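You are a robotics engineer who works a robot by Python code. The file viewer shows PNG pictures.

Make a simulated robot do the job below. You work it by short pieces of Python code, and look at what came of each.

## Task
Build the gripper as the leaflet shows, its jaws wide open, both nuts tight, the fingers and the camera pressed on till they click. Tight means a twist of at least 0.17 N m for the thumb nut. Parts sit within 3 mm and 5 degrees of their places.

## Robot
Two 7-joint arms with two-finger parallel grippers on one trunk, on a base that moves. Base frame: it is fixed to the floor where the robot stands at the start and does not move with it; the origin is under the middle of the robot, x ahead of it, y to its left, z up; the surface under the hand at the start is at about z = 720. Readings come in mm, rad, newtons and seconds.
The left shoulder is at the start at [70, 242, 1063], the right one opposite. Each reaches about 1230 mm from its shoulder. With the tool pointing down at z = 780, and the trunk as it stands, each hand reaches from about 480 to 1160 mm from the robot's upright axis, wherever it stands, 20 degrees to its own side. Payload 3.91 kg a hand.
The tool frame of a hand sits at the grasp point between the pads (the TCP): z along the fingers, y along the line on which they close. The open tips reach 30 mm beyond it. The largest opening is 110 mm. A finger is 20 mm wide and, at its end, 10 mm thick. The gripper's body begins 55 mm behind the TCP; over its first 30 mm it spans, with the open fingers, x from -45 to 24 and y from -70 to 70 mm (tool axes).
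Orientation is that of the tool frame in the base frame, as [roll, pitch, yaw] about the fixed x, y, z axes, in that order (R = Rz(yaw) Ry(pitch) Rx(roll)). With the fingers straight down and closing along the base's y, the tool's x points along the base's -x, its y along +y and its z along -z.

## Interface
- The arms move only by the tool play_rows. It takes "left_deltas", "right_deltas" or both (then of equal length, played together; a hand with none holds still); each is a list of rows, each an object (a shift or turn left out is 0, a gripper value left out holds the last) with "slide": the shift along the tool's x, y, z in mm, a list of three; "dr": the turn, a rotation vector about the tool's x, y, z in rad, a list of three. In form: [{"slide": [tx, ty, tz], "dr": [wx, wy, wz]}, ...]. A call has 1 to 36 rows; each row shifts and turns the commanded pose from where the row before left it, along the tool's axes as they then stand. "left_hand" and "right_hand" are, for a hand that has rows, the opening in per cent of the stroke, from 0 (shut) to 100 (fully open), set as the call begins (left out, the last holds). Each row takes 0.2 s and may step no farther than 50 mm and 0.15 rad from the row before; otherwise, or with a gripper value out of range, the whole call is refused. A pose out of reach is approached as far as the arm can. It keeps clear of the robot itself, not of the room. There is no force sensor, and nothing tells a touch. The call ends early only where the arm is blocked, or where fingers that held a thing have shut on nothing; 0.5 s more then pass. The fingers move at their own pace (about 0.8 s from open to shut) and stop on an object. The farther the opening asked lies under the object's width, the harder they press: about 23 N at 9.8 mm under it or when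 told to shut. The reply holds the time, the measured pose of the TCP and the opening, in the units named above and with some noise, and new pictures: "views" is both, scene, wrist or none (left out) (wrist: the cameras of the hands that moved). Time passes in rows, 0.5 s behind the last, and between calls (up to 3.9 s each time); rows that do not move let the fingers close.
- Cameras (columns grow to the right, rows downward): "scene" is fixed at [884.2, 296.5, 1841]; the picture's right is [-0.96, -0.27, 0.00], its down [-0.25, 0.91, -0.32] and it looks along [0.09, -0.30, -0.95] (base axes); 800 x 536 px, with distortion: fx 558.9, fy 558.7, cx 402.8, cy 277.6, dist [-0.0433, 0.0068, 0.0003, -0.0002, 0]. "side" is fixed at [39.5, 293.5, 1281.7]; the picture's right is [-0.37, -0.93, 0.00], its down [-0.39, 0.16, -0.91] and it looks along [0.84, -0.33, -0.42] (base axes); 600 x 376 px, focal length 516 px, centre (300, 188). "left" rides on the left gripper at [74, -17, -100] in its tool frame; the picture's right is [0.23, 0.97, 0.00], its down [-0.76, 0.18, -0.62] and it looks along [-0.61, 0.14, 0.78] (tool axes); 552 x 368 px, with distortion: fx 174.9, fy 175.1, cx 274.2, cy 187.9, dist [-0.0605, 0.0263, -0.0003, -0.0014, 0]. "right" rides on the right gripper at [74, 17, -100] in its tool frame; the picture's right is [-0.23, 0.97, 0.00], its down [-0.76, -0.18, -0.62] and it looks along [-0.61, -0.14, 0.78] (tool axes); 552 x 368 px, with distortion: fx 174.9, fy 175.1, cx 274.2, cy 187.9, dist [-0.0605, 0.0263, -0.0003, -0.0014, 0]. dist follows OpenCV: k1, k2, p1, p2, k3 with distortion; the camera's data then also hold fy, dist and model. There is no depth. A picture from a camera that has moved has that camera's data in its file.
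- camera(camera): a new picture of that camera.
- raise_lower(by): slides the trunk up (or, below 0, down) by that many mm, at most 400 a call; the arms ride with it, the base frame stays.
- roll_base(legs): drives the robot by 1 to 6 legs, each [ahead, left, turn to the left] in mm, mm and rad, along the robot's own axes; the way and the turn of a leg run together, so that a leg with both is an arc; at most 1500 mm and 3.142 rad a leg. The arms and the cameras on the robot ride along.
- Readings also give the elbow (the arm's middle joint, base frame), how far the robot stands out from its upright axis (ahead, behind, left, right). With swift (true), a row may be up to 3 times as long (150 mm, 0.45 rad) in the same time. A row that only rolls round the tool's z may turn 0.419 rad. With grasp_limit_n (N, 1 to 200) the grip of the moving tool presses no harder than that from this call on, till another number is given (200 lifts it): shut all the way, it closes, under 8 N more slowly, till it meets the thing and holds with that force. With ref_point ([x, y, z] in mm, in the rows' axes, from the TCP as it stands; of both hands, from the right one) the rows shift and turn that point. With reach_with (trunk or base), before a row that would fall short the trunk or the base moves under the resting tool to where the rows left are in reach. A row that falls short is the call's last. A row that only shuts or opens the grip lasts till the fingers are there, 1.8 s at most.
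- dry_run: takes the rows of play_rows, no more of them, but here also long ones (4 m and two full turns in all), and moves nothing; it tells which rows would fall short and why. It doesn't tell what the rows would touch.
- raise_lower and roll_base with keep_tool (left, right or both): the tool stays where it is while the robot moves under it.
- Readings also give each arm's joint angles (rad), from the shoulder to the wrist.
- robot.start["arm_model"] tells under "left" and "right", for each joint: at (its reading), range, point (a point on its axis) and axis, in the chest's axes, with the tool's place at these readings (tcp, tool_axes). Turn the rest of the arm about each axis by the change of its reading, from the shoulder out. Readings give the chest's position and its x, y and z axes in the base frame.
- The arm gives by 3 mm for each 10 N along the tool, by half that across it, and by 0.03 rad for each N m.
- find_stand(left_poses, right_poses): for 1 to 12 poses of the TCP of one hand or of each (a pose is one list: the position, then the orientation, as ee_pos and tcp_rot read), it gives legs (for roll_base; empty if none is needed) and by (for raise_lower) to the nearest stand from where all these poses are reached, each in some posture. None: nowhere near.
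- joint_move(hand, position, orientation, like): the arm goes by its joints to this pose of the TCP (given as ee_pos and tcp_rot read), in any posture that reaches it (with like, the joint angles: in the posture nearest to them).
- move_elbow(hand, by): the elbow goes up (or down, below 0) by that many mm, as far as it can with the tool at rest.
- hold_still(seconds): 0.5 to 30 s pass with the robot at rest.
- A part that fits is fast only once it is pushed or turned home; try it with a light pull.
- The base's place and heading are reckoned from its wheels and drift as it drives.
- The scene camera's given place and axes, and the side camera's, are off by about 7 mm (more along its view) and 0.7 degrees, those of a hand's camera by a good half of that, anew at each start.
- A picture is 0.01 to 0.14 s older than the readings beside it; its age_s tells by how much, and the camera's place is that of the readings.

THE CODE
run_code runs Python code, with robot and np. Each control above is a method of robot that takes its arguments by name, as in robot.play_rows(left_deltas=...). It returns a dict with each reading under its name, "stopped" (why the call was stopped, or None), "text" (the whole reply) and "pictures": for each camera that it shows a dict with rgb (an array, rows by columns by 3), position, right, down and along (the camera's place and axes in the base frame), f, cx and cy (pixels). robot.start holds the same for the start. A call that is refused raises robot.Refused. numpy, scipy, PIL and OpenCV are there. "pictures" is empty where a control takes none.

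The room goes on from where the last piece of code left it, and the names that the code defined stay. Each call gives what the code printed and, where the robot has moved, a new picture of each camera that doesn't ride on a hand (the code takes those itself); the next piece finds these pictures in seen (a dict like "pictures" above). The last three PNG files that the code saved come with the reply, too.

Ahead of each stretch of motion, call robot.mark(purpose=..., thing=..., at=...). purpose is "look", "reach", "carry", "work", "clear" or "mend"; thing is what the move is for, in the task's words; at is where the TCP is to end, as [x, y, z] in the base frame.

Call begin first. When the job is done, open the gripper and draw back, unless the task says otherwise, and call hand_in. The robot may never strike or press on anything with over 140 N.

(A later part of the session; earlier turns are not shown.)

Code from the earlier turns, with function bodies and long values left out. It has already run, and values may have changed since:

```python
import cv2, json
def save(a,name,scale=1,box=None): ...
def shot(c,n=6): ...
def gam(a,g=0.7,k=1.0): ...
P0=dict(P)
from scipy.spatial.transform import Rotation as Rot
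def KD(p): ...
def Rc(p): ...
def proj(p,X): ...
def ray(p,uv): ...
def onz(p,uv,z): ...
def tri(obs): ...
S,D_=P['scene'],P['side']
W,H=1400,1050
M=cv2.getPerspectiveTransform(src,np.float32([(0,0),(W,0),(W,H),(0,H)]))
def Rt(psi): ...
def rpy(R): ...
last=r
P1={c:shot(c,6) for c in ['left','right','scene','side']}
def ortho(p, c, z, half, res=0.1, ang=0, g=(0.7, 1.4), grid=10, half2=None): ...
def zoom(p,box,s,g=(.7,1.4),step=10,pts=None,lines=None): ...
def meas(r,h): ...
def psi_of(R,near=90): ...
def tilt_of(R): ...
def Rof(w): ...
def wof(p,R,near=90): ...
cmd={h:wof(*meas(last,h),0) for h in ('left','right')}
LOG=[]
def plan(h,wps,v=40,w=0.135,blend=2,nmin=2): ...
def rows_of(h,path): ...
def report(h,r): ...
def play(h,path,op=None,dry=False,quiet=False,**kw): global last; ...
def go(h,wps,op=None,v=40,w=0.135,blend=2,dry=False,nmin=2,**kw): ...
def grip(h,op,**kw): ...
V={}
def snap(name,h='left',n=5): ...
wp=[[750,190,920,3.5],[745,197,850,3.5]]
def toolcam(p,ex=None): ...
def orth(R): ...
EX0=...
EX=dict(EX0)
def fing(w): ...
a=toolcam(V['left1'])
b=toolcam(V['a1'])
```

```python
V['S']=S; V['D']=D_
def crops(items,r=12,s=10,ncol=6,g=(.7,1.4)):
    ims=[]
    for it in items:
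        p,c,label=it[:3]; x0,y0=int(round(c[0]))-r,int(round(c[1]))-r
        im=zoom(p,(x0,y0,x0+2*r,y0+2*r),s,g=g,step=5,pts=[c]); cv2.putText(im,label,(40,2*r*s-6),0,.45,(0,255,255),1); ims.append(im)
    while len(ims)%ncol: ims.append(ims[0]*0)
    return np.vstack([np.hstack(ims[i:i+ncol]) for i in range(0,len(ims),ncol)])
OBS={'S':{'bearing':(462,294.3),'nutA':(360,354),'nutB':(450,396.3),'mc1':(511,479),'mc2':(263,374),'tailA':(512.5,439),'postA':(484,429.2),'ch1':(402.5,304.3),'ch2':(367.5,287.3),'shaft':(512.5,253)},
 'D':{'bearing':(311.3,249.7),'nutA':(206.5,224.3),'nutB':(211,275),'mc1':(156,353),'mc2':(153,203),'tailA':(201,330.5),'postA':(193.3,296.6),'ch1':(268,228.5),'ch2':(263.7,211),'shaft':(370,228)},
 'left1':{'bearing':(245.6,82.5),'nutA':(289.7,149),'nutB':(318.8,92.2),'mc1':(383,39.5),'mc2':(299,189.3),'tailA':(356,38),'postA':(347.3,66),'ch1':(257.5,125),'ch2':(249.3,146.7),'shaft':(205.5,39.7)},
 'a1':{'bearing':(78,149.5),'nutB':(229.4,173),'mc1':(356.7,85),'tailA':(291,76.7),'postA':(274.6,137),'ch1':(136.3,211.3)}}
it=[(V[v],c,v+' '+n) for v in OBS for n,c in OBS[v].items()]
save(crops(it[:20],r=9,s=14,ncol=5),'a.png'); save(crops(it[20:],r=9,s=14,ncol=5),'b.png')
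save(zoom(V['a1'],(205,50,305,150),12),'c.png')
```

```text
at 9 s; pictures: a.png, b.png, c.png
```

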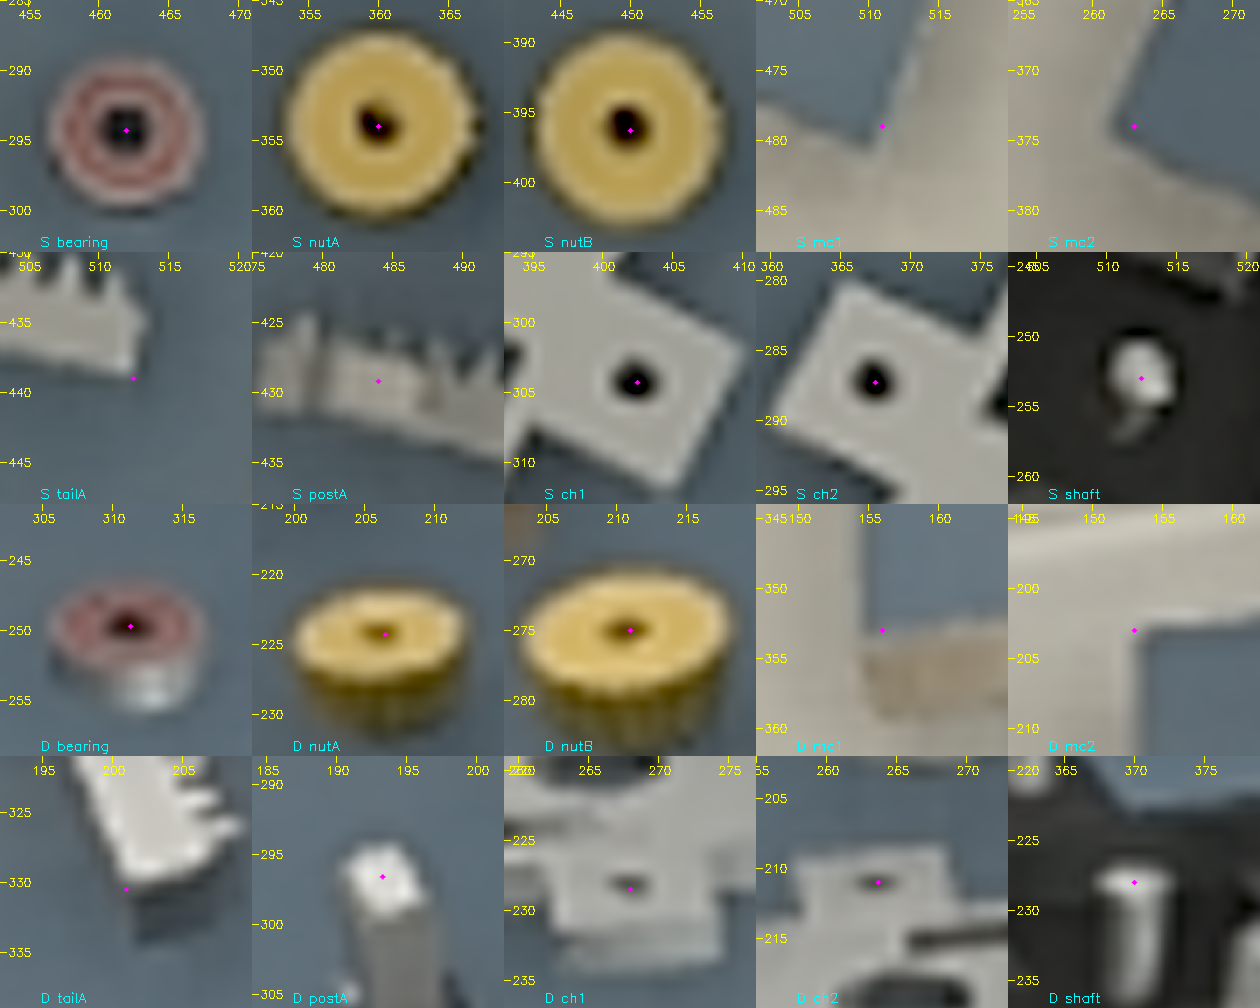

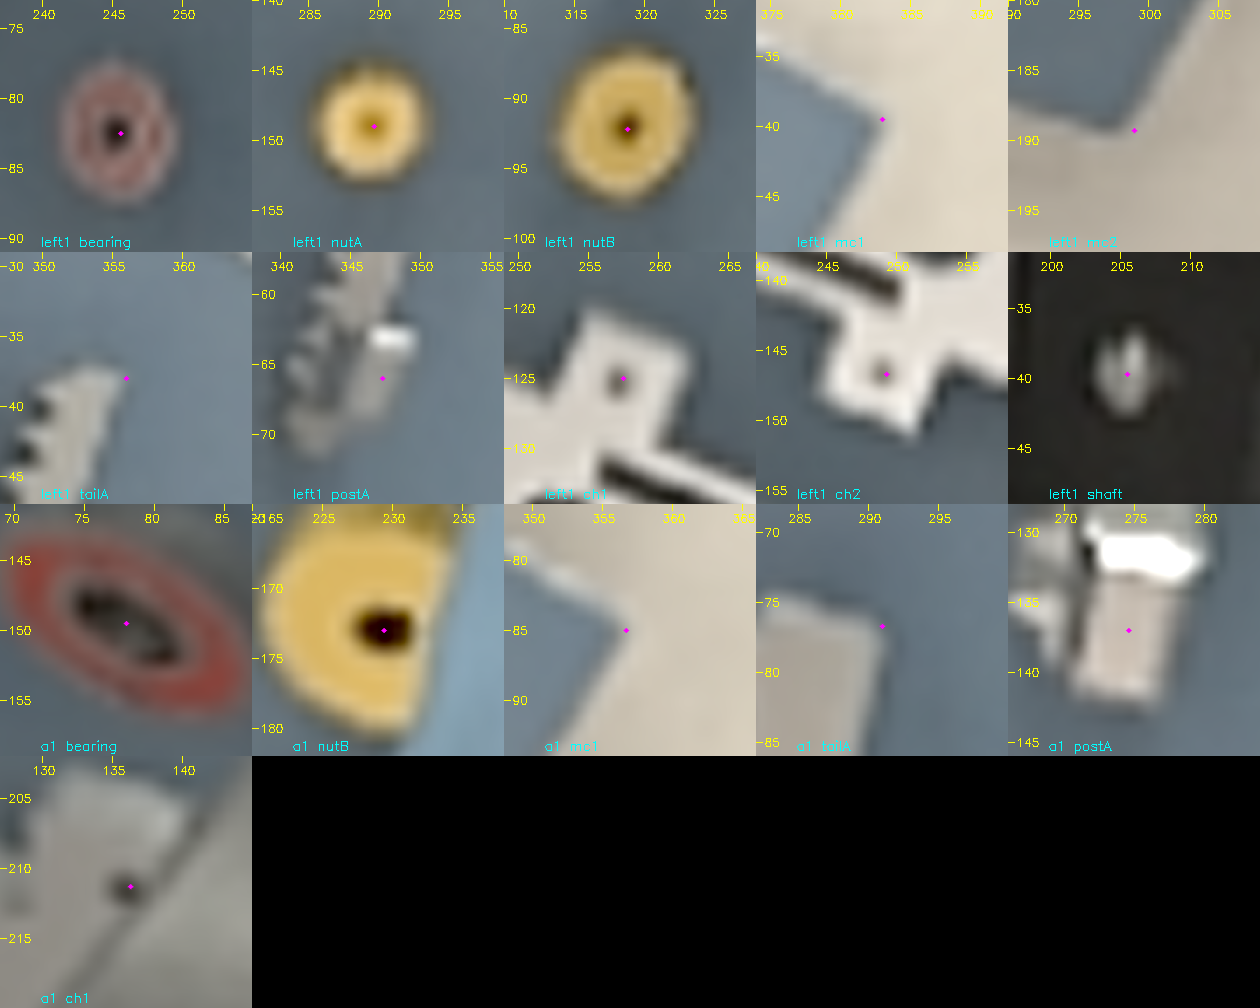

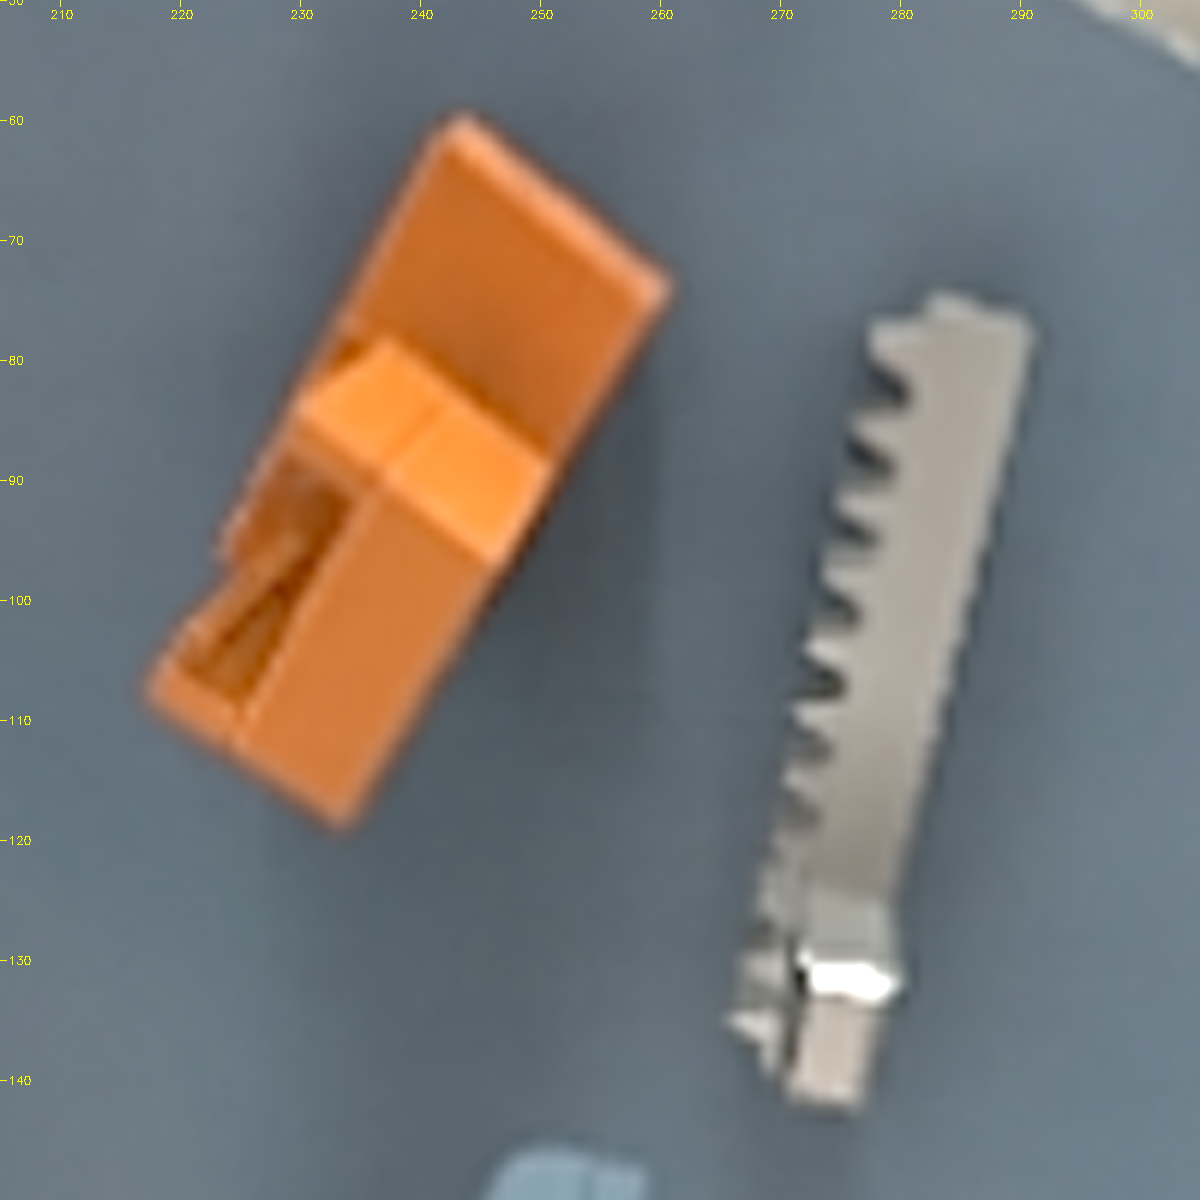

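```python
from scipy.ndimage import map_coordinates, gaussian_filter1d
PAR={}; PRI={}; OB={}
def par(n,val,sig,mean=None):
    val=np.atleast_1d(np.array(val,float)); PAR[n]=val.copy(); PRI[n]=(val.copy() if mean is None else np.array(mean,float),np.ones_like(val)*sig)
def rv(x): return cv2.Rodrigues(np.radians(np.array(x,float)))[0]
def exof(h,A): e=A['ex'+h]; return EX0[h][0]+e[:3],rv(e[3:])@EX0[h][1]
def toolof(v,A=PAR):
    p=V[v]; d=A['v_'+v]; return p['t0']+d[:3],rv(d[3:])@p['R0']
def cam(v,A=PAR,tool=False):
    p=V[v]; q=dict(p)
    if 'h' in p:
        te,Re=exof(p['h'],A)
        if tool: t,R=te,Re
        else:
            tt,Rt_=toolof(v,A); t,R=tt+Rt_@te,Rt_@Re
    else:
        d=A['v_'+p.get('same',v)]; t,R=p['position']+d[:3],rv(d[3:])@Rc(p)
    q['position']=t; q['right'],q['down'],q['along']=R.T; return q
def addview(v):
    p=V[v]
    if 'h' in p:
        t,R=p['tool']; te,Re=EX0[p['h']]; R2=Rc(p)@Re.T; R0=orth(R+R2); t2=p['position']-R0@te
        p['t0']=(t+t2)/2; p['R0']=R0; p['t2']=t2; par('v_'+v,np.zeros(6),np.array([.6,.6,.6,.06,.06,.06]))
    else: par('v_'+v,np.zeros(6),np.array([8,8,8,.7,.7,.7]))
class Rec(dict):
    def __init__(s,d): super().__init__(d); s.used=set()
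    def __getitem__(s,k): s.used.add(k); return dict.__getitem__(s,k)
def resid(o,A):
    if 'raw' in o: return np.atleast_1d(o['raw'](A))
    e=proj(cam(o['v'],A,o.get('tool',False)),o['fn'](A))-o['uv']
    return ((e*o['n']).sum(1) if o.get('n') is not None else e.ravel())/o['sig']
def solve(free=None,it=8,show=()):
    global COV
    for o in OB.values():
        if 'deps' not in o: A=Rec(PAR); resid(o,A); o['deps']=A.used
    names=[n for n in PAR if free is None or n in free]; off={}; k=0
    for n in names: off[n]=k; k+=len(PAR[n])
    for _ in range(it):
        Hh=np.zeros((k,k)); g=np.zeros(k)
        for n in names:
            m,s=PRI[n]; i=np.arange(off[n],off[n]+len(m)); Hh[i,i]+=1/s**2; g[i]+=(PAR[n]-m)/s**2
        for o in OB.values():
            dn=[n for n in o['deps'] if n in off]
            if not dn: continue
            r0=resid(o,PAR); J=[]; idx=[]
            for n in dn:
                for j in range(len(PAR[n])):
                    PAR[n][j]+=1e-3; J.append((resid(o,PAR)-r0)/1e-3); PAR[n][j]-=1e-3; idx.append(off[n]+j)
            J=np.array(J).T; wt=o.get('wt',1.)/(1+(r0/2.)**2) if 'raw' not in o else np.ones(len(r0))
            if _<2 and o.get('n') is None: wt=np.sqrt(wt)
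            Hh[np.ix_(idx,idx)]+=J.T@(J*wt[:,None]); g[idx]+=J.T@(wt*r0)
        dx=-np.linalg.solve(Hh,g)
        for n in names: PAR[n]+=dx[off[n]:off[n]+len(PAR[n])]
        if np.abs(dx).max()<5e-3: break
    C=np.sqrt(np.diag(np.linalg.inv(Hh))); COV={n:C[off[n]:off[n]+len(PAR[n])] for n in names}
    for n in show: print(n,PAR[n],'+-',COV.get(n))
def pt(v,n,uv,sig=.3):
    OB[(v,n)]={'v':v,'fn':lambda A,n=n:A['p_'+n][None],'uv':np.array([uv],float),'sig':sig}
def mpt(v,key,fn,uv,sig=.3,tool=False):
    OB[(v,key)]={'v':v,'fn':lambda A:np.atleast_2d(fn(A)),'uv':np.atleast_2d(np.array(uv,float)),'sig':sig,'tool':tool}
def lpt(v,key,fn2,uv,sig=.4,tool=False): # pixel on the line through two model points
    c=cam(v,PAR,tool); X=fn2(PAR); ts=np.linspace(-.5,1.5,801); q=proj(c,X[0]+ts[:,None]*(X[1]-X[0])); i=np.clip(np.argmin(np.linalg.norm(q-uv,axis=1)),1,799)
    d=q[i+1]-q[i-1]; n=np.array([-d[1],d[0]])/np.linalg.norm(d); t=ts[i]
    OB[(v,key)]={'v':v,'fn':lambda A:(lambda X:(X[0]+t*(X[1]-X[0]))[None])(fn2(A)),'uv':np.array([uv],float),'n':n[None],'sig':sig,'tool':tool}
def bad(th=2.5,v=None):
    for k,o in OB.items():
        if v and k[0]!=v: continue
        r=resid(o,PAR)
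        if np.sqrt(np.mean(r**2))>th: print(k,np.round(r*o.get('sig',1),2) if len(r)<5 else ('mean %.2f sd %.2f'%(r.mean()*o['sig'],r.std()*o['sig'])))
for h in ('left','right'): par('ex'+h,np.zeros(6),np.array([2.5,2.5,2.5,.3,.3,.3]))
par('fw',[10,0],np.array([.3,.3])) # half width, face offset
for v in V: addview(v)
def fobs(v,s,near=None,far=None,ne=None,fe=None):
    w=V[v]['w']; F=lambda A,x,z:np.array([x*A['fw'][0],s*(w/2+A['fw'][1]),z])
    if near: mpt(v,('fn',s),lambda A:F(A,1,30),near,.4,True)
    if far: mpt(v,('ff',s),lambda A:F(A,-1,30),far,.5,True)
    if ne: lpt(v,('fne',s),lambda A:np.array([F(A,1,30),F(A,1,-50)]),ne,.4,True)
    if fe: lpt(v,('ffe',s),lambda A:np.array([F(A,-1,30),F(A,-1,-50)]),fe,.4,True)
fobs('left1',-1,(210.4,137.4),(210.4,158.7),(167.2,200.6),(185,203.1))
fobs('left1',1,(339.9,165.2),(331.1,182),(377.8,232.8),(350.7,228.9))
fobs('a1',-1,(259,147.2),None,(250,214))
fobs('a1',1,(297.3,155.5),(291.2,173.8),(312.8,223),(298.3,221.2))
OBS={'S':{'bearing':(462,294.2),'nutA':(360,353.8),'nutB':(449.8,396.1),'mc1':(510.5,481),'mc2':(261.2,375),'tailA':(512.4,439),'postA':(484,429.2),'ch1':(402.4,304.3),'ch2':(367.4,287.2),'shaft':(512.4,252.7)},
 'D':{'bearing':(311.1,249.6),'nutA':(206.1,224.3),'nutB':(210.7,275),'mc1':(154.6,353.8),'mc2':(153.2,203),'tailA':(201,330.2),'postA':(193.2,296.5),'ch1':(267.9,228.2),'ch2':(263.6,211),'shaft':(370,228)},
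 'left1':{'bearing':(245.4,82.4),'nutA':(289.5,148.9),'nutB':(318.8,92.0),'mc1':(382.9,39.5),'mc2':(298,189.7),'tailA':(356,37.7),'postA':(347.1,66.4),'ch1':(257.2,125.3),'ch2':(249.1,146.6),'shaft':(205.2,39.7)},
 'a1':{'bearing':(78,149.7),'nutB':(229.5,172.9),'mc1':(356.7,85),'tailA':(291.1,76.5),'postA':(274.6,137.2),'ch1':(136.0,211.5)}}
for n in OBS['S']:
    par('p_'+n,tri([(V[v],OBS[v][n]) for v in OBS if n in OBS[v]])[0],50)
    for v in OBS:
        if n in OBS[v]: pt(v,n,OBS[v][n])
par('zmat',725,10)
OB[('c','mat')]={'raw':lambda A:np.array([A['p_mc1'][2]-A['zmat'][0],A['p_mc2'][2]-A['zmat'][0],A['p_nutA'][2]-A['p_nutB'][2],A['p_ch1'][2]-A['p_ch2'][2]])/.1}
solve(it=15,show=list(PAR)); bad(1.5)
```

```text
exleft [-0.2  -2.11 -0.96 -0.33 -0.24  0.12] +- [0.33 0.3  0.59 0.1  0.12 0.13]
exright [0. 0. 0. 0. 0. 0.] +- [2.5 2.5 2.5 0.3 0.3 0.3]
fw [9.57 0.28] +- [0.12 0.15]
v_left1 [ 0.13  0.18  0.27  0.02 -0.01 -0.02] +- [0.55 0.54 0.58 0.06 0.06 0.05]
v_right1 [0. 0. 0. 0. 0. 0.] +- [0.6  0.6  0.6  0.06 0.06 0.06]
v_a1 [-0.12 -0.12 -0.24 -0.01  0.01  0.  ] +- [0.55 0.54 0.58 0.06 0.06 0.05]
v_S [ -1.84  -3.57 -11.12   0.16   0.38   0.07] +- [5.96 5.69 2.81 0.3  0.31 0.16]
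v_D [ 0.85 -7.19 -0.07  0.   -0.04  0.21] +- [2.33 3.49 2.58 0.25 0.12 0.16]
p_bearing [847.62 -52.38 737.6 ] +- [1.13 0.95 1.34]
p_nutA [1010.63  121.97  746.05] +- [1.39 1.04 1.37]
p_nutB [821.7  153.71 746.06] +- [0.98 0.74 1.37]
p_mc1 [673.3  272.8  730.36] +- [0.82 0.9  1.55]
p_mc2 [1187.16  212.39  730.36] +- [1.99 1.43 1.55]
p_tailA [687.09 198.69 740.79] +- [0.78 0.74 1.55]
p_postA [746.5  197.88 763.24] +- [0.83 0.72 1.48]
p_ch1 [958.3    0.65 739.03] +- [1.3  0.98 1.34]
p_ch2 [1036.99  -14.38  739.03] +- [1.49 1.14 1.34]
p_shaft [ 774.74 -140.33  807.02] +- [1.14 1.03 1.63]
zmat [730.36] +- [1.55]
at 9 s; pictures: none, as the robot has not moved
```

```python
def edge(v,key,fn,R=2.0,sig=.35,sign=0,tool=False,thr=3.,keep=None,ch=None,neff=4):
    # fn(A): N x 3 points along a smooth model edge; finds the picture's edge along the normals
    c=cam(v,PAR,tool); q=proj(c,fn(PAR)); d=np.gradient(q,axis=0); n=np.c_[-d[:,1],d[:,0]]; n/=np.linalg.norm(n,axis=1)[:,None]+1e-12
    s=np.arange(-R-1.5,R+1.51,.1); im=V[v]['f32']; XY=q[:,None,:]+s[None,:,None]*n[:,None,:]
    if 'spl' not in V[v]:
        from scipy.ndimage import spline_filter
        V[v]['spl']=[spline_filter(im[:,:,k],3) for k in range(3)]
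    pr=np.stack([map_coordinates(V[v]['spl'][k],[XY[...,1],XY[...,0]],order=3,prefilter=False,mode='mirror') for k in range(3)],-1)
    g=gaussian_filter1d(pr,4,axis=1,order=1,mode='nearest')*10
    if ch is not None: G=g@np.array(ch,float); G=G*sign if sign else np.abs(G)
    else: G=g.mean(-1)*sign if sign else np.sqrt((g**2).mean(-1))
    G=G[:,15:-15]; s=s[15:-15]; i=G.argmax(1); m=G.max(1)
    ok=(i>0)&(i<len(s)-1)&(m>thr)&(q[:,0]>3)&(q[:,1]>3)&(q[:,0]<im.shape[1]-4)&(q[:,1]<im.shape[0]-4)
    if keep is not None: ok&=keep(q)
    OB.pop((v,key),None)
    if ok.sum()<2: return
    OB[(v,key)]={'v':v,'fn':lambda A:fn(A)[ok],'uv':(q+s[i][:,None]*n)[ok],'n':n[ok],'sig':sig,'tool':tool,'wt':min(1,neff/ok.sum())}
def seg(a,b,N=16,t0=.08,t1=.92): a=np.array(a,float); return a+np.linspace(t0,t1,N)[:,None]*(np.array(b,float)-a)
def arc(c,r,a0=0,a1=360,N=36): t=np.radians(np.linspace(a0,a1,N)); return np.array(c,float)+np.c_[r*np.cos(t),r*np.sin(t),0*t]
def Rz(a): a=np.radians(a); c,s=np.cos(a),np.sin(a); return np.array([[c,-s,0],[s,c,0],[0,0,1.]])
def TF(ps,X):
    R=Rz(ps[3]) if len(ps)==4 else rv([ps[4],ps[5],0])@Rz(ps[3])
    return np.asarray(X,float)@R.T+ps[:3]
def dens(P_,n=6): P_=np.array(P_,float); return np.vstack([seg(P_[i],P_[i+1],n,0,1) for i in range(len(P_)-1)])
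def rect(x0,x1,y0,y1,z): return dens([(x0,y0,z),(x1,y0,z),(x1,y1,z),(x0,y1,z),(x0,y0,z)])
def epts(v): 
    L=[o['uv'] for k,o in OB.items() if k[0]==v]; return np.vstack(L) if L else None
# rack: xt, xe, yb, yroot, ytip, h, post half length, half width, top, tooth phase
par('rk',[-59,14,4.5,-4.5,-9,10,7,4,33,-55.5],np.array([3,3,1,1,1,1,1,1,2,3]))
def rack_lines(A=PAR):
    xt,xe,yb,yr,yt,h,pl,pw,H_,x0=A['rk']; o=[(xe,yr,h),(xe,yb,h),(xt,yb,h),(xt,yr,h)]
    for k in range(11):
        x=x0+k*2*np.pi; o+=[(x-2.2,yr,h),(x-.55,yt,h),(x+.55,yt,h),(x+2.2,yr,h)]
    return [dens(o+[o[0]],3),rect(-pl+1.5,pl-1.5,-pw+1,pw-1,H_),dens([(-pl,-pw,H_-2),(-pl,-pw,h),(-pl,pw,h),(-pl,pw,H_-2)])]
par('rackA0',[746.5,197.9,3.5],5)
onmat=lambda n:(lambda A:np.array([A[n][0],A[n][1],A['zmat'][0],A[n][2]]))
def rack_edges(v,tag,ps,tool=False,t1=.75,tail=True,R=2.):
    edge(v,tag+'back',lambda A:TF(ps(A),seg((A['rk'][0],A['rk'][2],A['rk'][5]),(0,A['rk'][2],A['rk'][5]),24,.04,t1)),tool=tool,neff=8,R=R)
    if tail: edge(v,tag+'tail',lambda A:TF(ps(A),seg((A['rk'][0],A['rk'][2],A['rk'][5]),(A['rk'][0],A['rk'][3],A['rk'][5]),6,.2,.8)),tool=tool,neff=2,R=R)
psA=onmat('rackA0')
OB[('c','postA')]={'raw':lambda A:np.r_[A['p_postA']-TF(psA(A),[0,0,A['rk'][8]]),A['p_tailA']-TF(psA(A),[A['rk'][0],A['rk'][2],A['rk'][5]])]/.1}
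for v in ['a1','left1','S']: rack_edges(v,'rA',psA)
solve(show=['rackA0','rk','zmat']); bad(1.5)
save(np.hstack([zoom(cam('a1'),(255,65,305,150),12,lines=[TF(psA(PAR),l) for l in rack_lines()],pts=epts('a1')),cv2.resize(ortho(cam('a1'),TF(psA(PAR),[-20,0,0]),740.5,25,.1,PAR['rackA0'][2]+90,half2=42.5,grid=5),(600,1020))]),'a.png')
```

```text
rackA0 [746.35 197.89   3.56] +- [0.82 0.71 0.42]
rk [-59.07  14.     4.49  -4.5   -9.    10.18   7.     4.    32.97 -55.5 ] +- [0.43 3.   0.38 1.   1.   0.59 1.   1.   0.72 3.  ]
zmat [730.46] +- [1.5]
at 9 s; pictures: a.png
```

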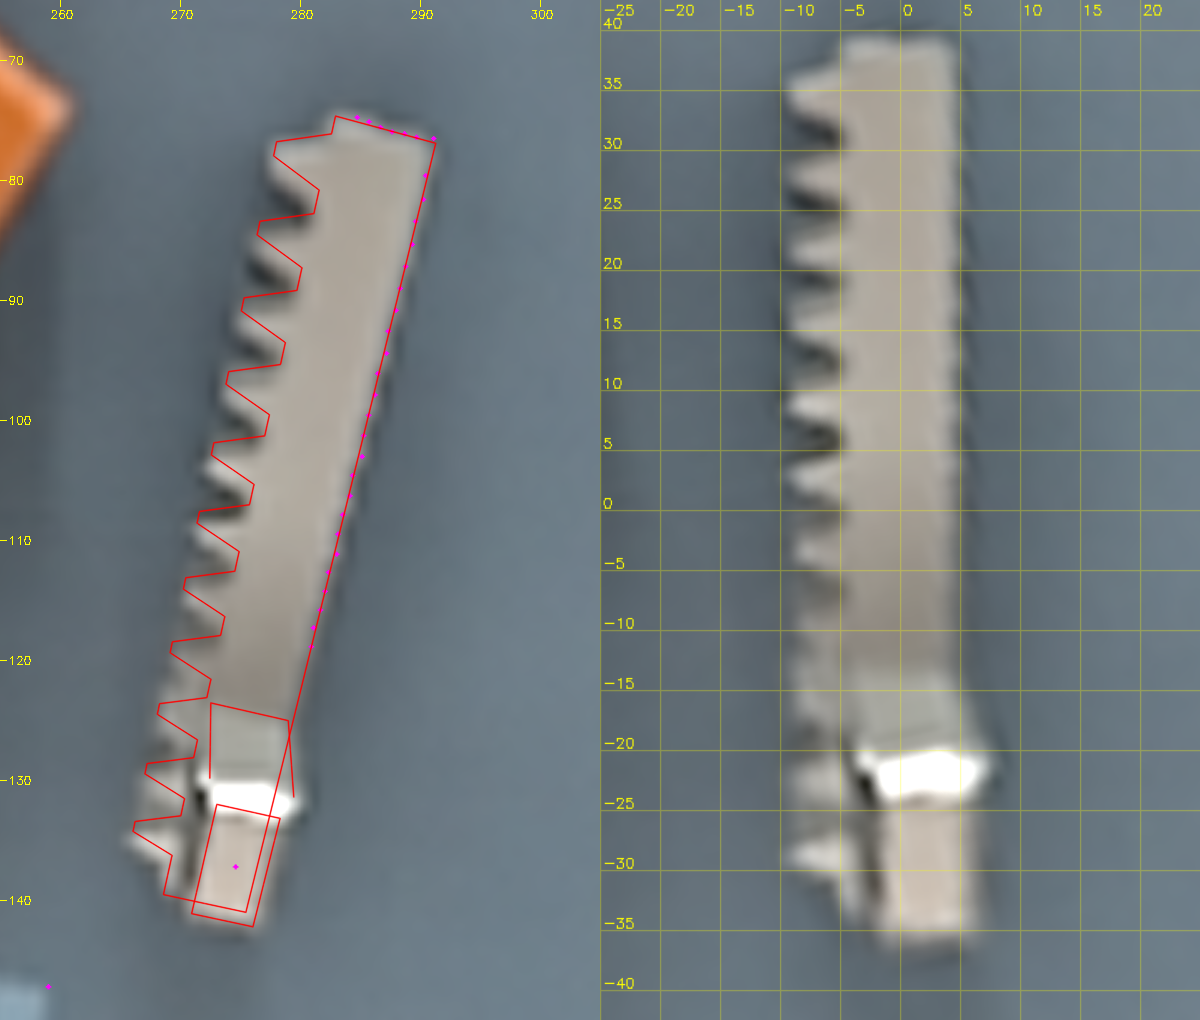

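```python
PAR['rk'][9]=-54.2; PRI['rk'][0][9]=-54.2
for h in ('left','right'):
    p=P0[h]; p['tool']=meas(robot.start,h); p['w']=robot.start[h+'_gripper_width']; p['h']=h; V[h+'0']=p; addview(h+'0'); PRI['v_'+h+'0'][1][:]=[4,4,.6,.06,.06,.3]
save(zoom(V['right0'],(300,0,460,90),9,g=(.55,2.2)),'a.png')
save(np.hstack([zoom(V['left1'],(155,0,250,75),9,g=(.55,2.2)),zoom(V['D'],(330,203,425,278),9,g=(.55,1.6))]),'b.png')
save(zoom(V['S'],(470,205,550,300),11,g=(.55,2.2)),'c.png')
```

```text
at 9 s; pictures: a.png, b.png, c.png
```

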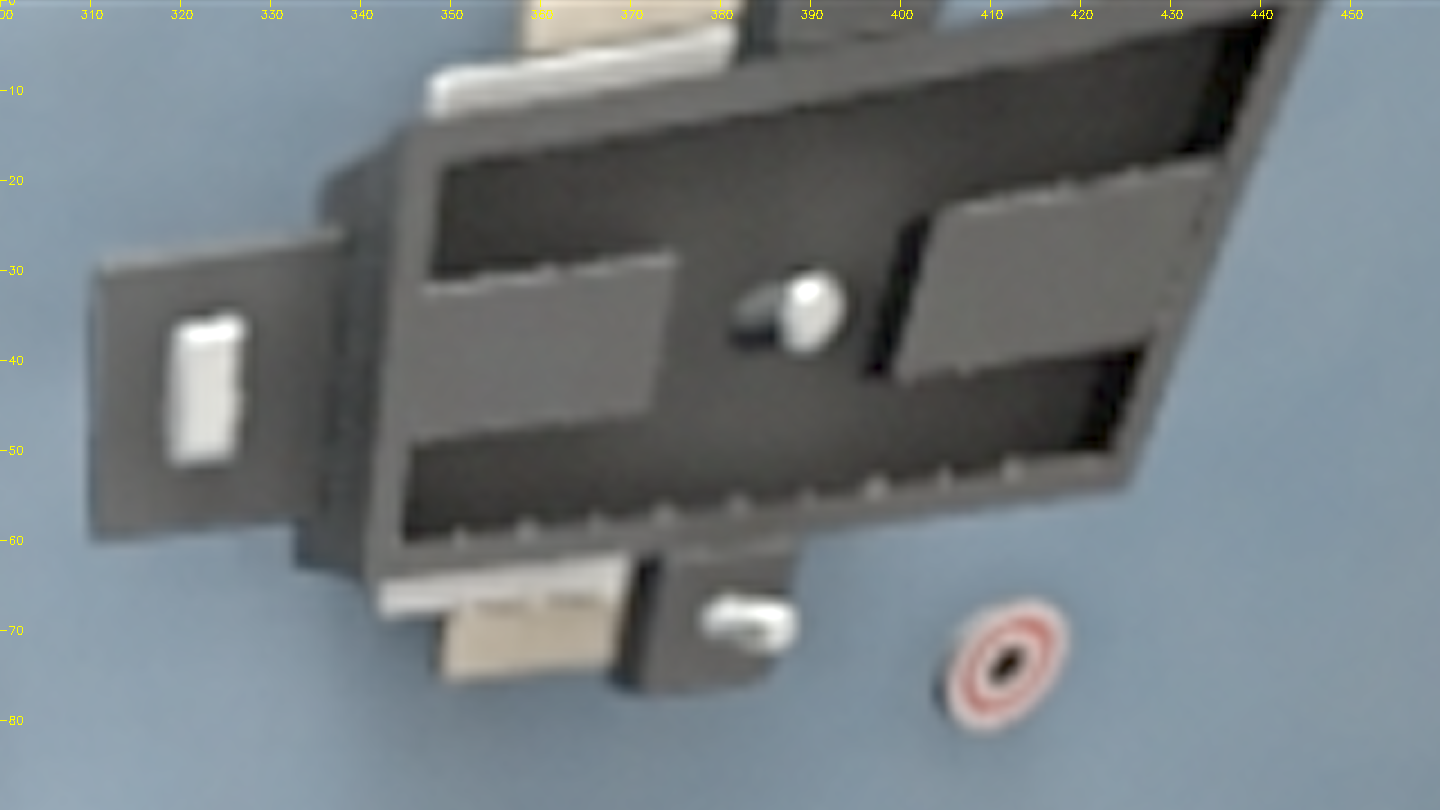

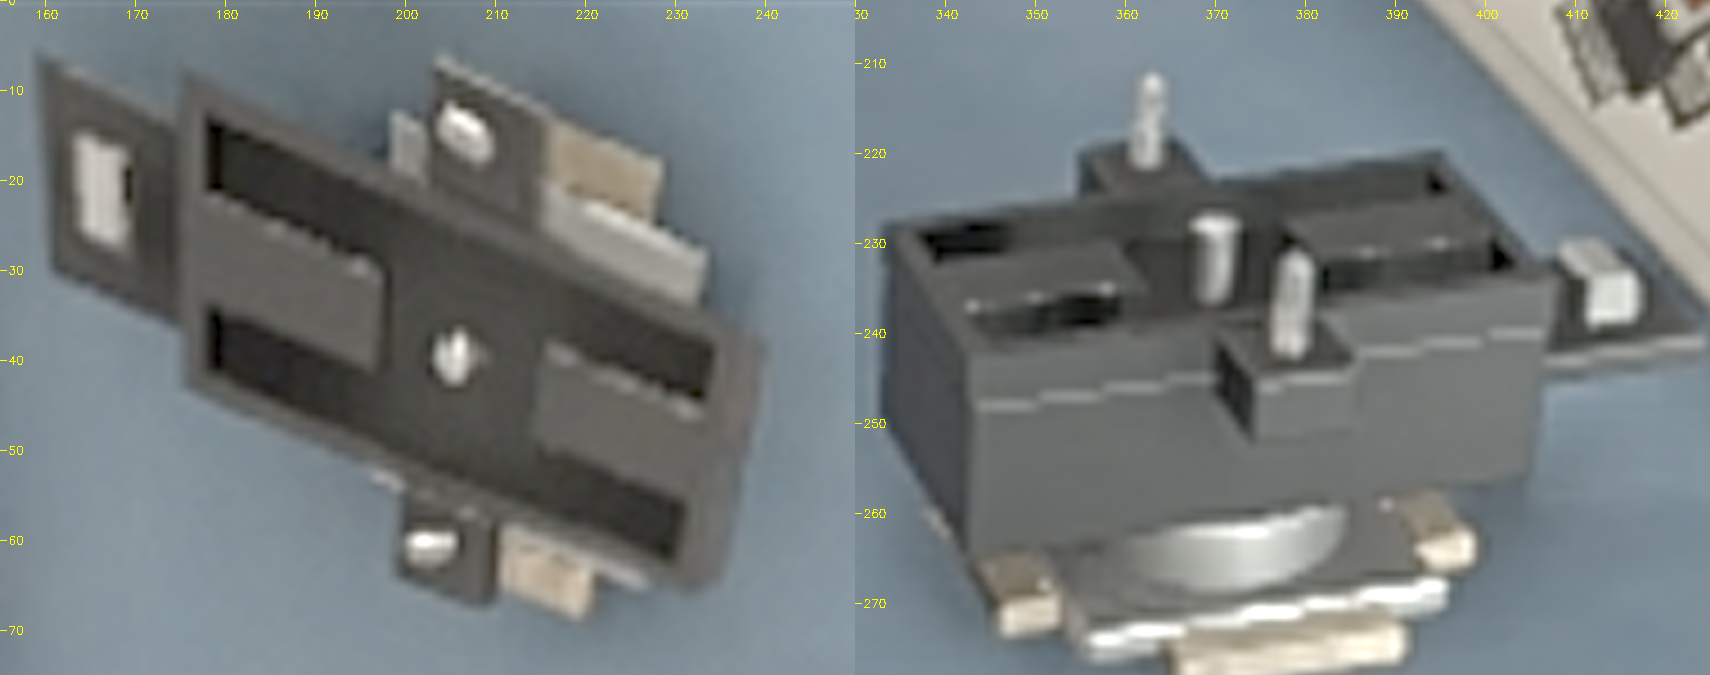

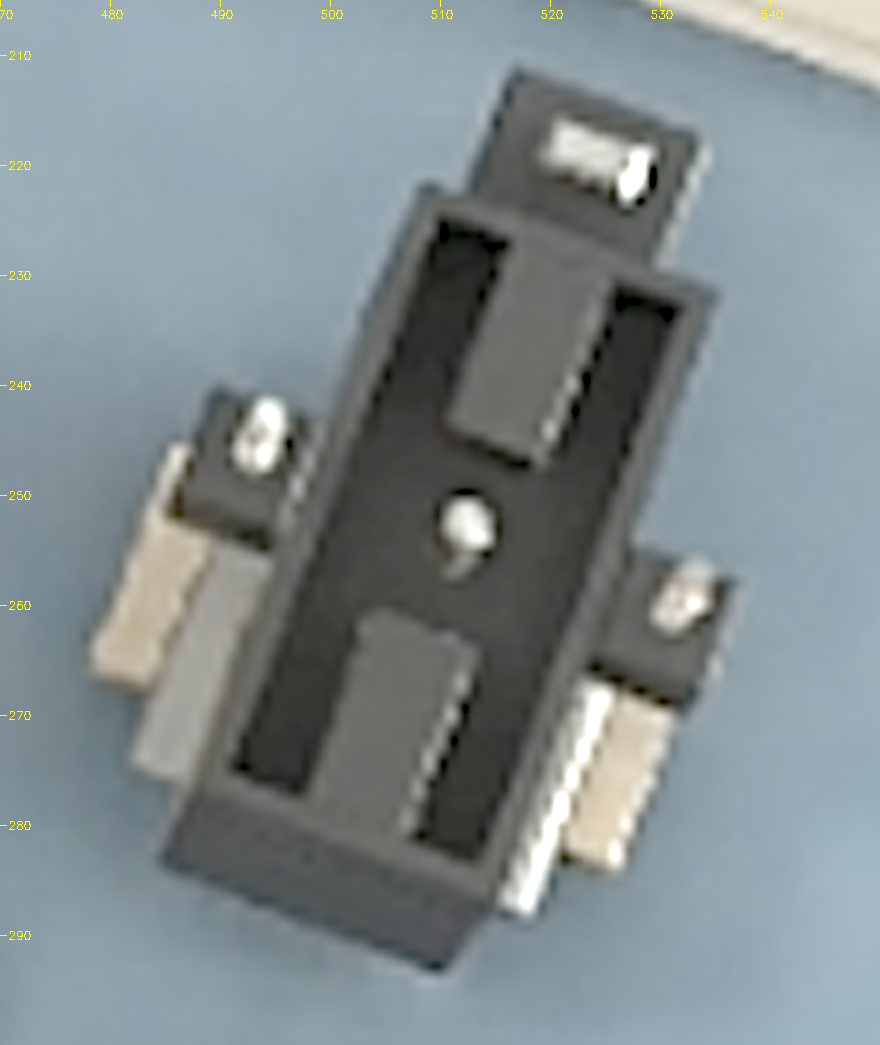

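```python
par('H',[774.7,-140.3,798,-96.7],5)
par('hd',[58,24,62,28,18,10.5,11.5],3) # Li Wi Lo Wo bx by depth
par('stud',[40,20,3],np.array([2,4,.3])); par('sh',[8,4],np.array([3,.5]))
def Hp(A,kind,sx,sy,z=0):
    d=A['hd']; i={'i':0,'o':2,'b':4}[kind]; return TF(A['H'],[sx*d[i],sy*d[i+1],-z*d[6]])
def hobs(v,L,sig=.4):
    for kind,sx,sy,z,uv in L: mpt(v,('H',kind,sx,sy,z),lambda A,a=(kind,sx,sy,z):Hp(A,*a),uv,sig)
hobs('S',[('i',1,1,0,(510,224.6)),('i',1,-1,0,(532.3,232.5)),('i',-1,1,0,(490.7,275)),('i',-1,-1,0,(513.5,283.5)),('o',1,1,0,(508.3,221.5)),('o',1,-1,0,(535.6,231.4)),('b',1,1,0,(510.6,243.2)),('b',-1,1,0,(503.4,260.2)),('b',-1,-1,0,(513.6,263.8))])
hobs('D',[('o',-1,1,0,(333.4,228)),('o',1,1,0,(395.3,219.7)),('o',1,-1,0,(408,233.9)),('o',-1,-1,0,(343,242.7)),('o',-1,-1,1,(343.2,248.6)),('o',1,-1,1,(407.2,239.7))])
hobs('left1',[('i',1,-1,0,(177.8,13)),('i',1,1,0,(178.1,41.2)),('i',-1,-1,0,(234.7,38.9)),('i',-1,1,0,(229.8,62.6))])
hobs('right0',[('i',1,-1,0,(349.2,18.4)),('i',1,1,0,(344.6,60.7)),('i',-1,1,0,(423.7,50.2)),('i',-1,-1,0,(441.9,2)),('b',1,-1,0,(375.3,28.3)),('b',1,1,0,(372.4,45.6)),('b',-1,-1,0,(403.9,23)),('b',-1,1,0,(398.9,42.7))])
pt('right0','shaft',(390.2,34.6)); pt('right0','bearing',(412,73.8)); pt('right0','ch1',(424.5,125.2),.5); pt('right0','ch2',(409,156.6),.5); pt('right0','nutA',(476.6,136.5),.5)
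for s,uv in ((1,(363.1,211.4)),(-1,(379.1,231.2))): mpt('D',('stud',s),lambda A,s=s:TF(A['H'],[0,s*A['stud'][0],A['stud'][1]]),uv,.5)
OB[('c','shaft')]={'raw':lambda A:(A['p_shaft']-TF(A['H'],[0,0,A['sh'][0]]))/.1}
solve(it=15,show=['H','hd','stud','sh','zmat','rackA0','exleft','exright','v_right0','v_a1']); bad(1.5)
print(V['a1']['t0'],V['a1']['t2'],V['a1']['tool'][0])
```

```text
H [ 774.49 -140.53  800.94  -96.79] +- [0.98 0.85 1.22 0.19]
hd [57.89 23.1  62.86 28.49 19.08  9.79 11.96] +- [0.29 0.19 0.35 0.42 0.27 0.21 0.72]
stud [39.55 20.96  3.  ] +- [0.97 0.82 0.3 ]
sh [6.33 4.  ] +- [0.54 0.5 ]
zmat [730.44] +- [1.38]
rackA0 [746.34 197.83   3.52] +- [0.78 0.7  0.42]
exleft [-0.22 -2.03 -1.06 -0.31 -0.21  0.16] +- [0.32 0.28 0.57 0.09 0.11 0.12]
exright [-1.44  0.72  0.45 -0.13 -0.07 -0.12] +- [2.17 2.18 1.77 0.22 0.22 0.23]
v_right0 [ 3.68  1.86 -0.03  0.   -0.    0.1 ] +- [2.44 2.46 0.59 0.06 0.06 0.23]
v_a1 [-0.04 -0.15 -0.37 -0.01  0.01  0.01] +- [0.54 0.53 0.57 0.06 0.06 0.05]
[743.73 198.39 851.52] [744.56 198.68 851.64] [742.9 198.1 851.4]
at 9 s; pictures: none, as the robot has not moved
```

```python
def est(v): t,R=toolof(v); return wof(t,R,V[v]['cmd'][3])
def aim(v,target): return np.r_[target,np.zeros(6-len(target))]-(est(v)-V[v]['cmd'])
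tg=aim('a1',[PAR['rackA0'][0],PAR['rackA0'][1],PAR['zmat'][0]+17+30,PAR['rackA0'][2]]); print(tg)
go('left',[tg],v=22)
p=snap('a2'); addview('a2'); print(p['t2'])
save(zoom(cam('a2'),(0,0,552,270),3,step=20,pts=proj(cam('a2'),[PAR[k] for k in PAR if k.startswith('p_')])),'a.png')
save(zoom(cam('a2'),(230,60,340,190),9,lines=[TF(psA(PAR),l) for l in rack_lines()]),'b.png')
```

```text
[747.65 196.59 776.3    3.58   0.08   0.12]
t 10.2 left meas [746.7  196.6  778.6    3.41  -0.02  -0.17] err [-0.95  0.01  2.3  -0.16 -0.1  -0.3 ] w 32.0 stop None
   q [1.042, 1.323, -1.454, 2.138, -1.904, 1.304, -2.236] elbow [395.2, 531.9, 1114.6] chest [190.3, -225.4, 1194.6]
[748.38 196.38 778.43]
at 10 s; pictures: scene, side, a.png, b.png
```

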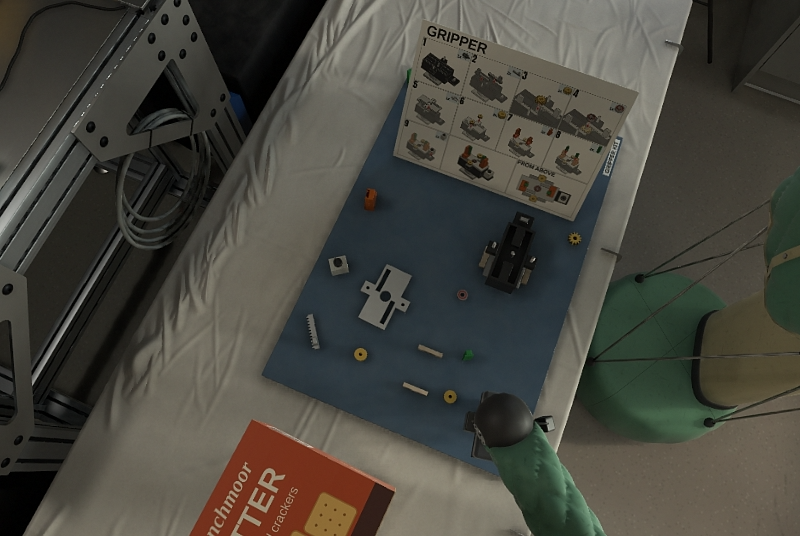

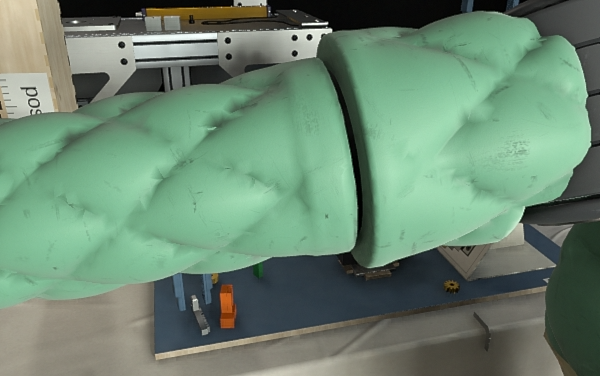

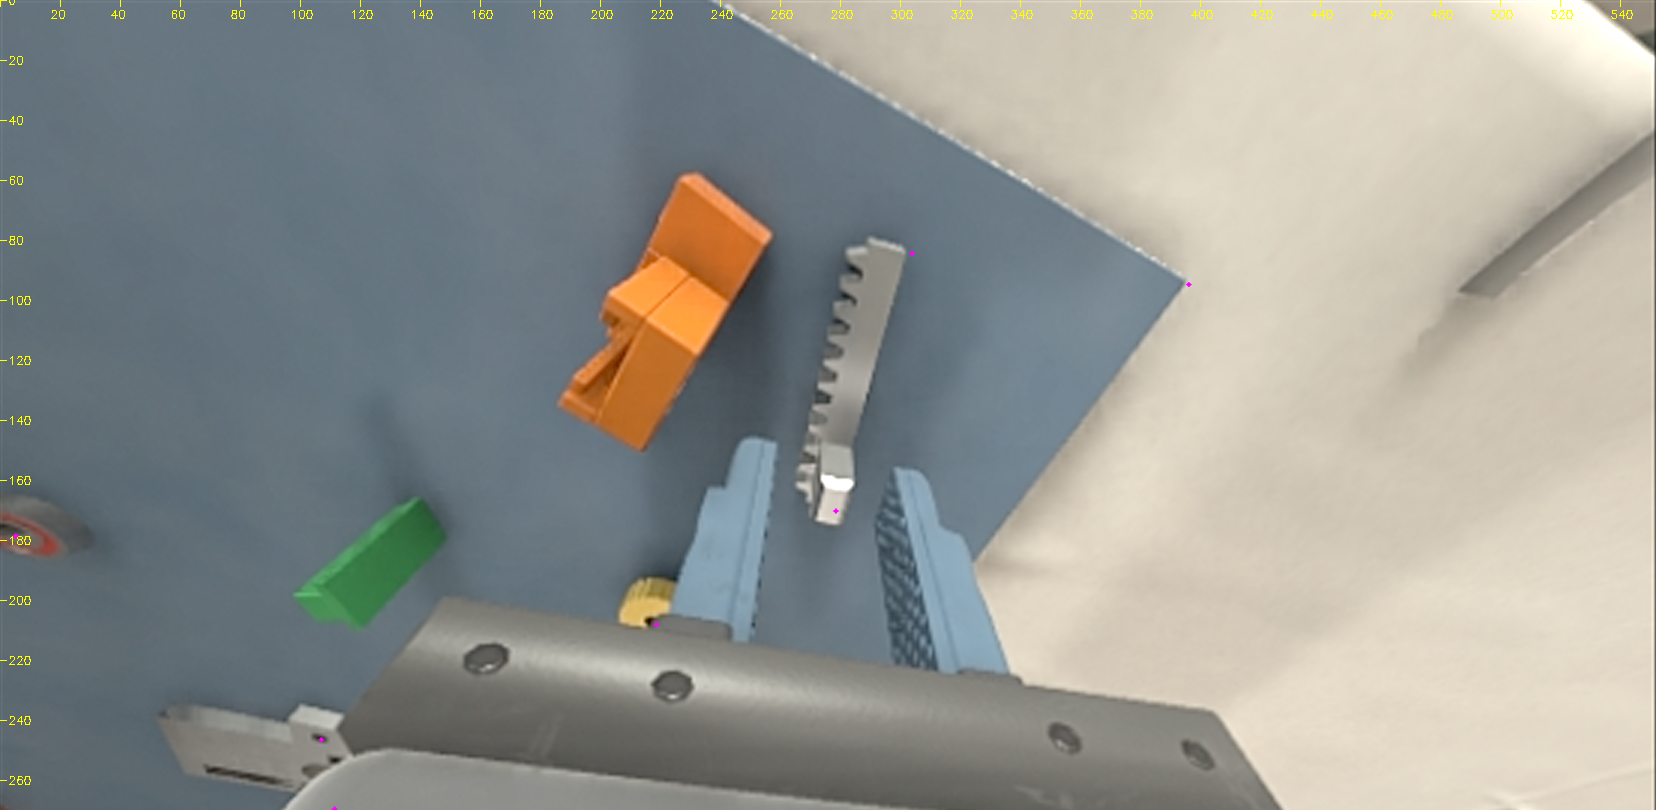

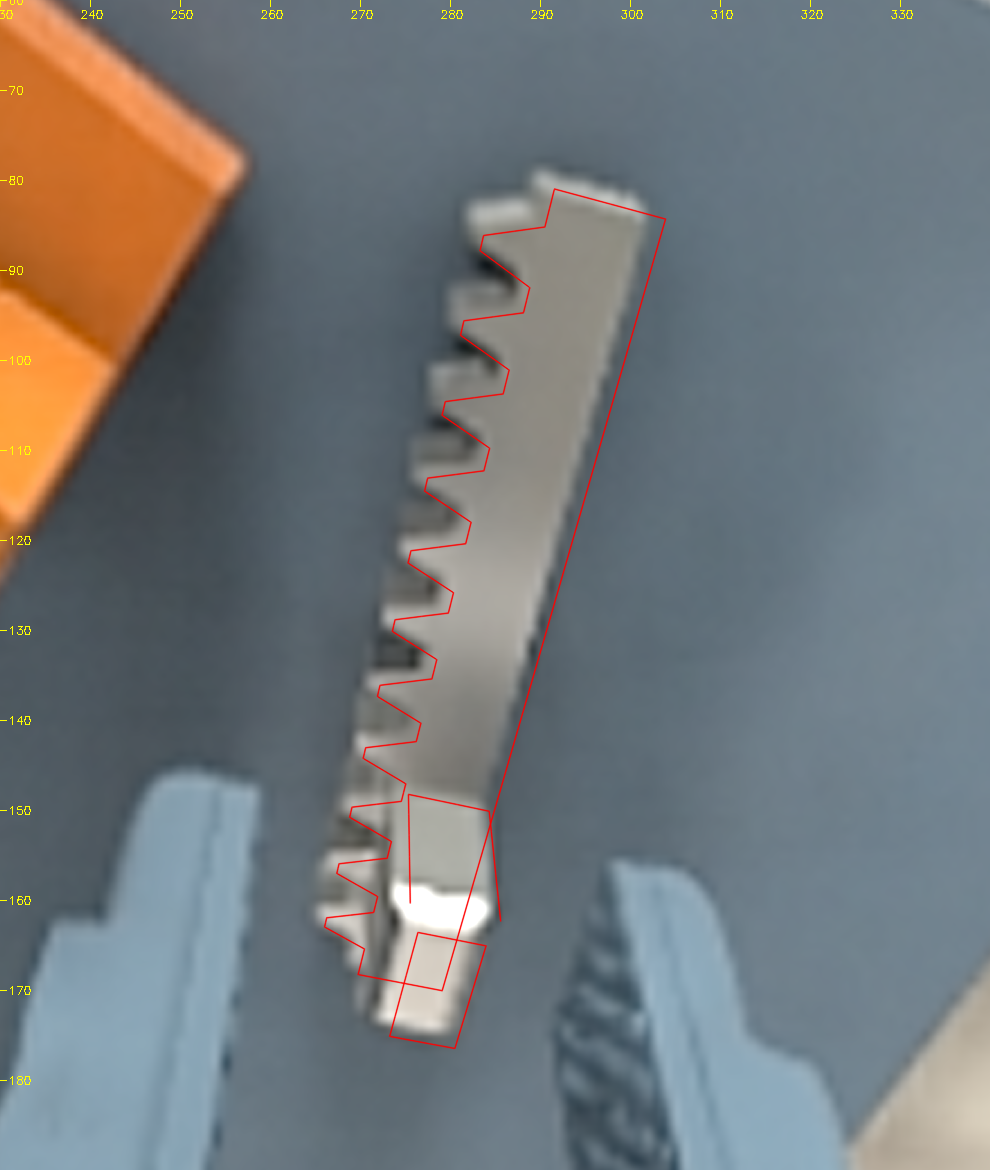

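```python
def link(a,b,s=None):
    dc=V[b]['cmd'][:3]-V[a]['cmd'][:3]; s=s or .3+.004*np.linalg.norm(dc)
    OB[('c','link',a,b)]={'raw':lambda A:(toolof(b,A)[0]-toolof(a,A)[0]-dc)/s}
link('a1','a2')
pt('a2','mc1',(395,93.7),.5); pt('a2','postA',(277.2,168.3)); pt('a2','tailA',(301.8,84),.4); pt('a2','ch1',(106.3,245.6),.6)
solve(); rack_edges('a2','rA',psA,tail=False); solve(show=['rackA0','rk','zmat','exleft','v_a2']); bad(1.5); print(est('a2'))
grip('left',0)
snap('a3'); addview('a3')
robot.mark(purpose="carry",thing="first rack",at=TF(PAR['H'],[-43,-18.5,35.5]).tolist())
c=cmd['left']; T=TF(PAR['H'],[-42,-18.5,0]); ps=PAR['H'][3]+180
if 4<last['left_gripper_width']<10:
    wp=[[c[0],c[1],860,c[3]],[c[0]+3,c[1]-60,895,c[3]+15],[T[0],T[1]+30,895,ps],[T[0],T[1],880,ps],aim('a2',[T[0],T[1],T[2]+47+14,ps])]
    go('left',wp,v=[30,40,35,25,15])
    p=snap('a4'); addview('a4'); print(p['t2'])
    def house_lines(A=PAR):
        Li,Wi,Lo,Wo,bx,by,d=A['hd']; L=[rect(-Li,Li,-Wi,Wi,0),rect(-Lo,Lo,-Wo,Wo,0),rect(bx,Li,-by,by,0),rect(-Li,-bx,-by,by,0),arc([0,0,A['sh'][0]],A['sh'][1])]
        for s in (1,-1): L+=[arc([0,s*A['stud'][0],0],A['stud'][2]),arc([0,s*A['stud'][0],A['stud'][1]],1.5)]
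        return [TF(A['H'],l) for l in L]
    def overview(v,name='a.png',lines=None,g=(.7,1.4)):
        c=cam(v); X=np.array([PAR[k] for k in PAR if k.startswith('p_')]); X=X[((X-c['position'])@c['along'])>.4*np.linalg.norm(X-c['position'],axis=1)]
        save(zoom(c,(0,0,552,280),3,step=20,pts=proj(c,X) if len(X) else None,lines=lines,g=g),name)
    overview('a4'); save(zoom(cam('a4'),(200,10,360,190),7,lines=house_lines()),'b.png')
```

```text
rackA0 [746.22 197.4    3.68] +- [0.66 0.52 0.32]
rk [-58.95  14.     4.54  -4.5   -9.    10.17   7.     4.    32.5  -54.2 ] +- [0.41 3.   0.29 1.   1.   0.56 1.   1.   0.68 3.  ]
zmat [729.56] +- [1.12]
exleft [-0.29 -1.92 -1.13 -0.26 -0.17  0.18] +- [0.31 0.28 0.56 0.08 0.1  0.12]
v_a2 [-0.16  0.69 -0.05 -0.01 -0.01 -0.  ] +- [0.43 0.42 0.46 0.06 0.06 0.06]
('a1', 'mc1') [-0.06 -0.86]
('a2', 'postA') [-0.09  0.71]
[747.38 197.18 778.47   3.4   -0.11  -0.15]
t 11.0 left meas [746.8  196.5  778.1    3.41  -0.14  -0.07] err [-0.85 -0.09  1.8  -0.16 -0.22 -0.19] w 7.9 stop None
   q [1.042, 1.323, -1.454, 2.138, -1.904, 1.302, -2.236] elbow [395.2, 531.9, 1114.6] chest [190.2, -225.4, 1194.6]
t 13.3 left meas [754.9   55.4  896.1   44.84  -0.1    0.23] err [ -6.43 153.44  36.56 -38.54  -0.29  -0.05] w 0.0 stop stopped in row 10 (left hand): the held thing left the tool; the commanded pose is now the measured one
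   q [1.173, 1.124, -1.347, 2.271, -1.794, 1.569, -1.239] elbow [492.1, 490.2, 1096.3] chest [190.5, -226.7, 1193.5]
time_s: 13.3
left_ee_pos: [754.9, 55.4, 896.1]
left_tcp_rot: [3.14, -0.004, -2.359]
left_gripper_width: 0.0
left_joint angles: [1.173, 1.124, -1.347, 2.271, -1.794, 1.569, -1.239]
left_elbow: [492.1, 490.2, 1096.3]
right_ee_pos: [1009.1, -547.6, 1156.9]
right_tcp_rot: [-3.141, -0.002, -3.136]
right_gripper_width: 109.6
right_joint angles: [1.422, 0.822, -1.047, 1.637, -1.658, 1.984, -2.372]
right_elbow: [644.5, -843.5, 1156.0]
left joints allow a turn about the tool's z of: [1.745, -4.189]
trunk travel left (down, up): [-640.0, 300.0]
robot x, y, heading: [180.5, -226.7, 0.006]
stands out: [893.0, 270.0, 798.0, 715.0]
chest position: [190.5, -226.7, 1193.5]
chest axes: [[0.9999, 0.0055, -0.0095], [-0.0055, 1.0, 0.0001], [0.0095, 0.0, 1.0]]
stopped in row 10 (left hand): the held thing left the tool; the commanded pose is now the measured one
[754.76  54.83 897.78]
at 13 s; pictures: scene, side, a.png, b.png
```

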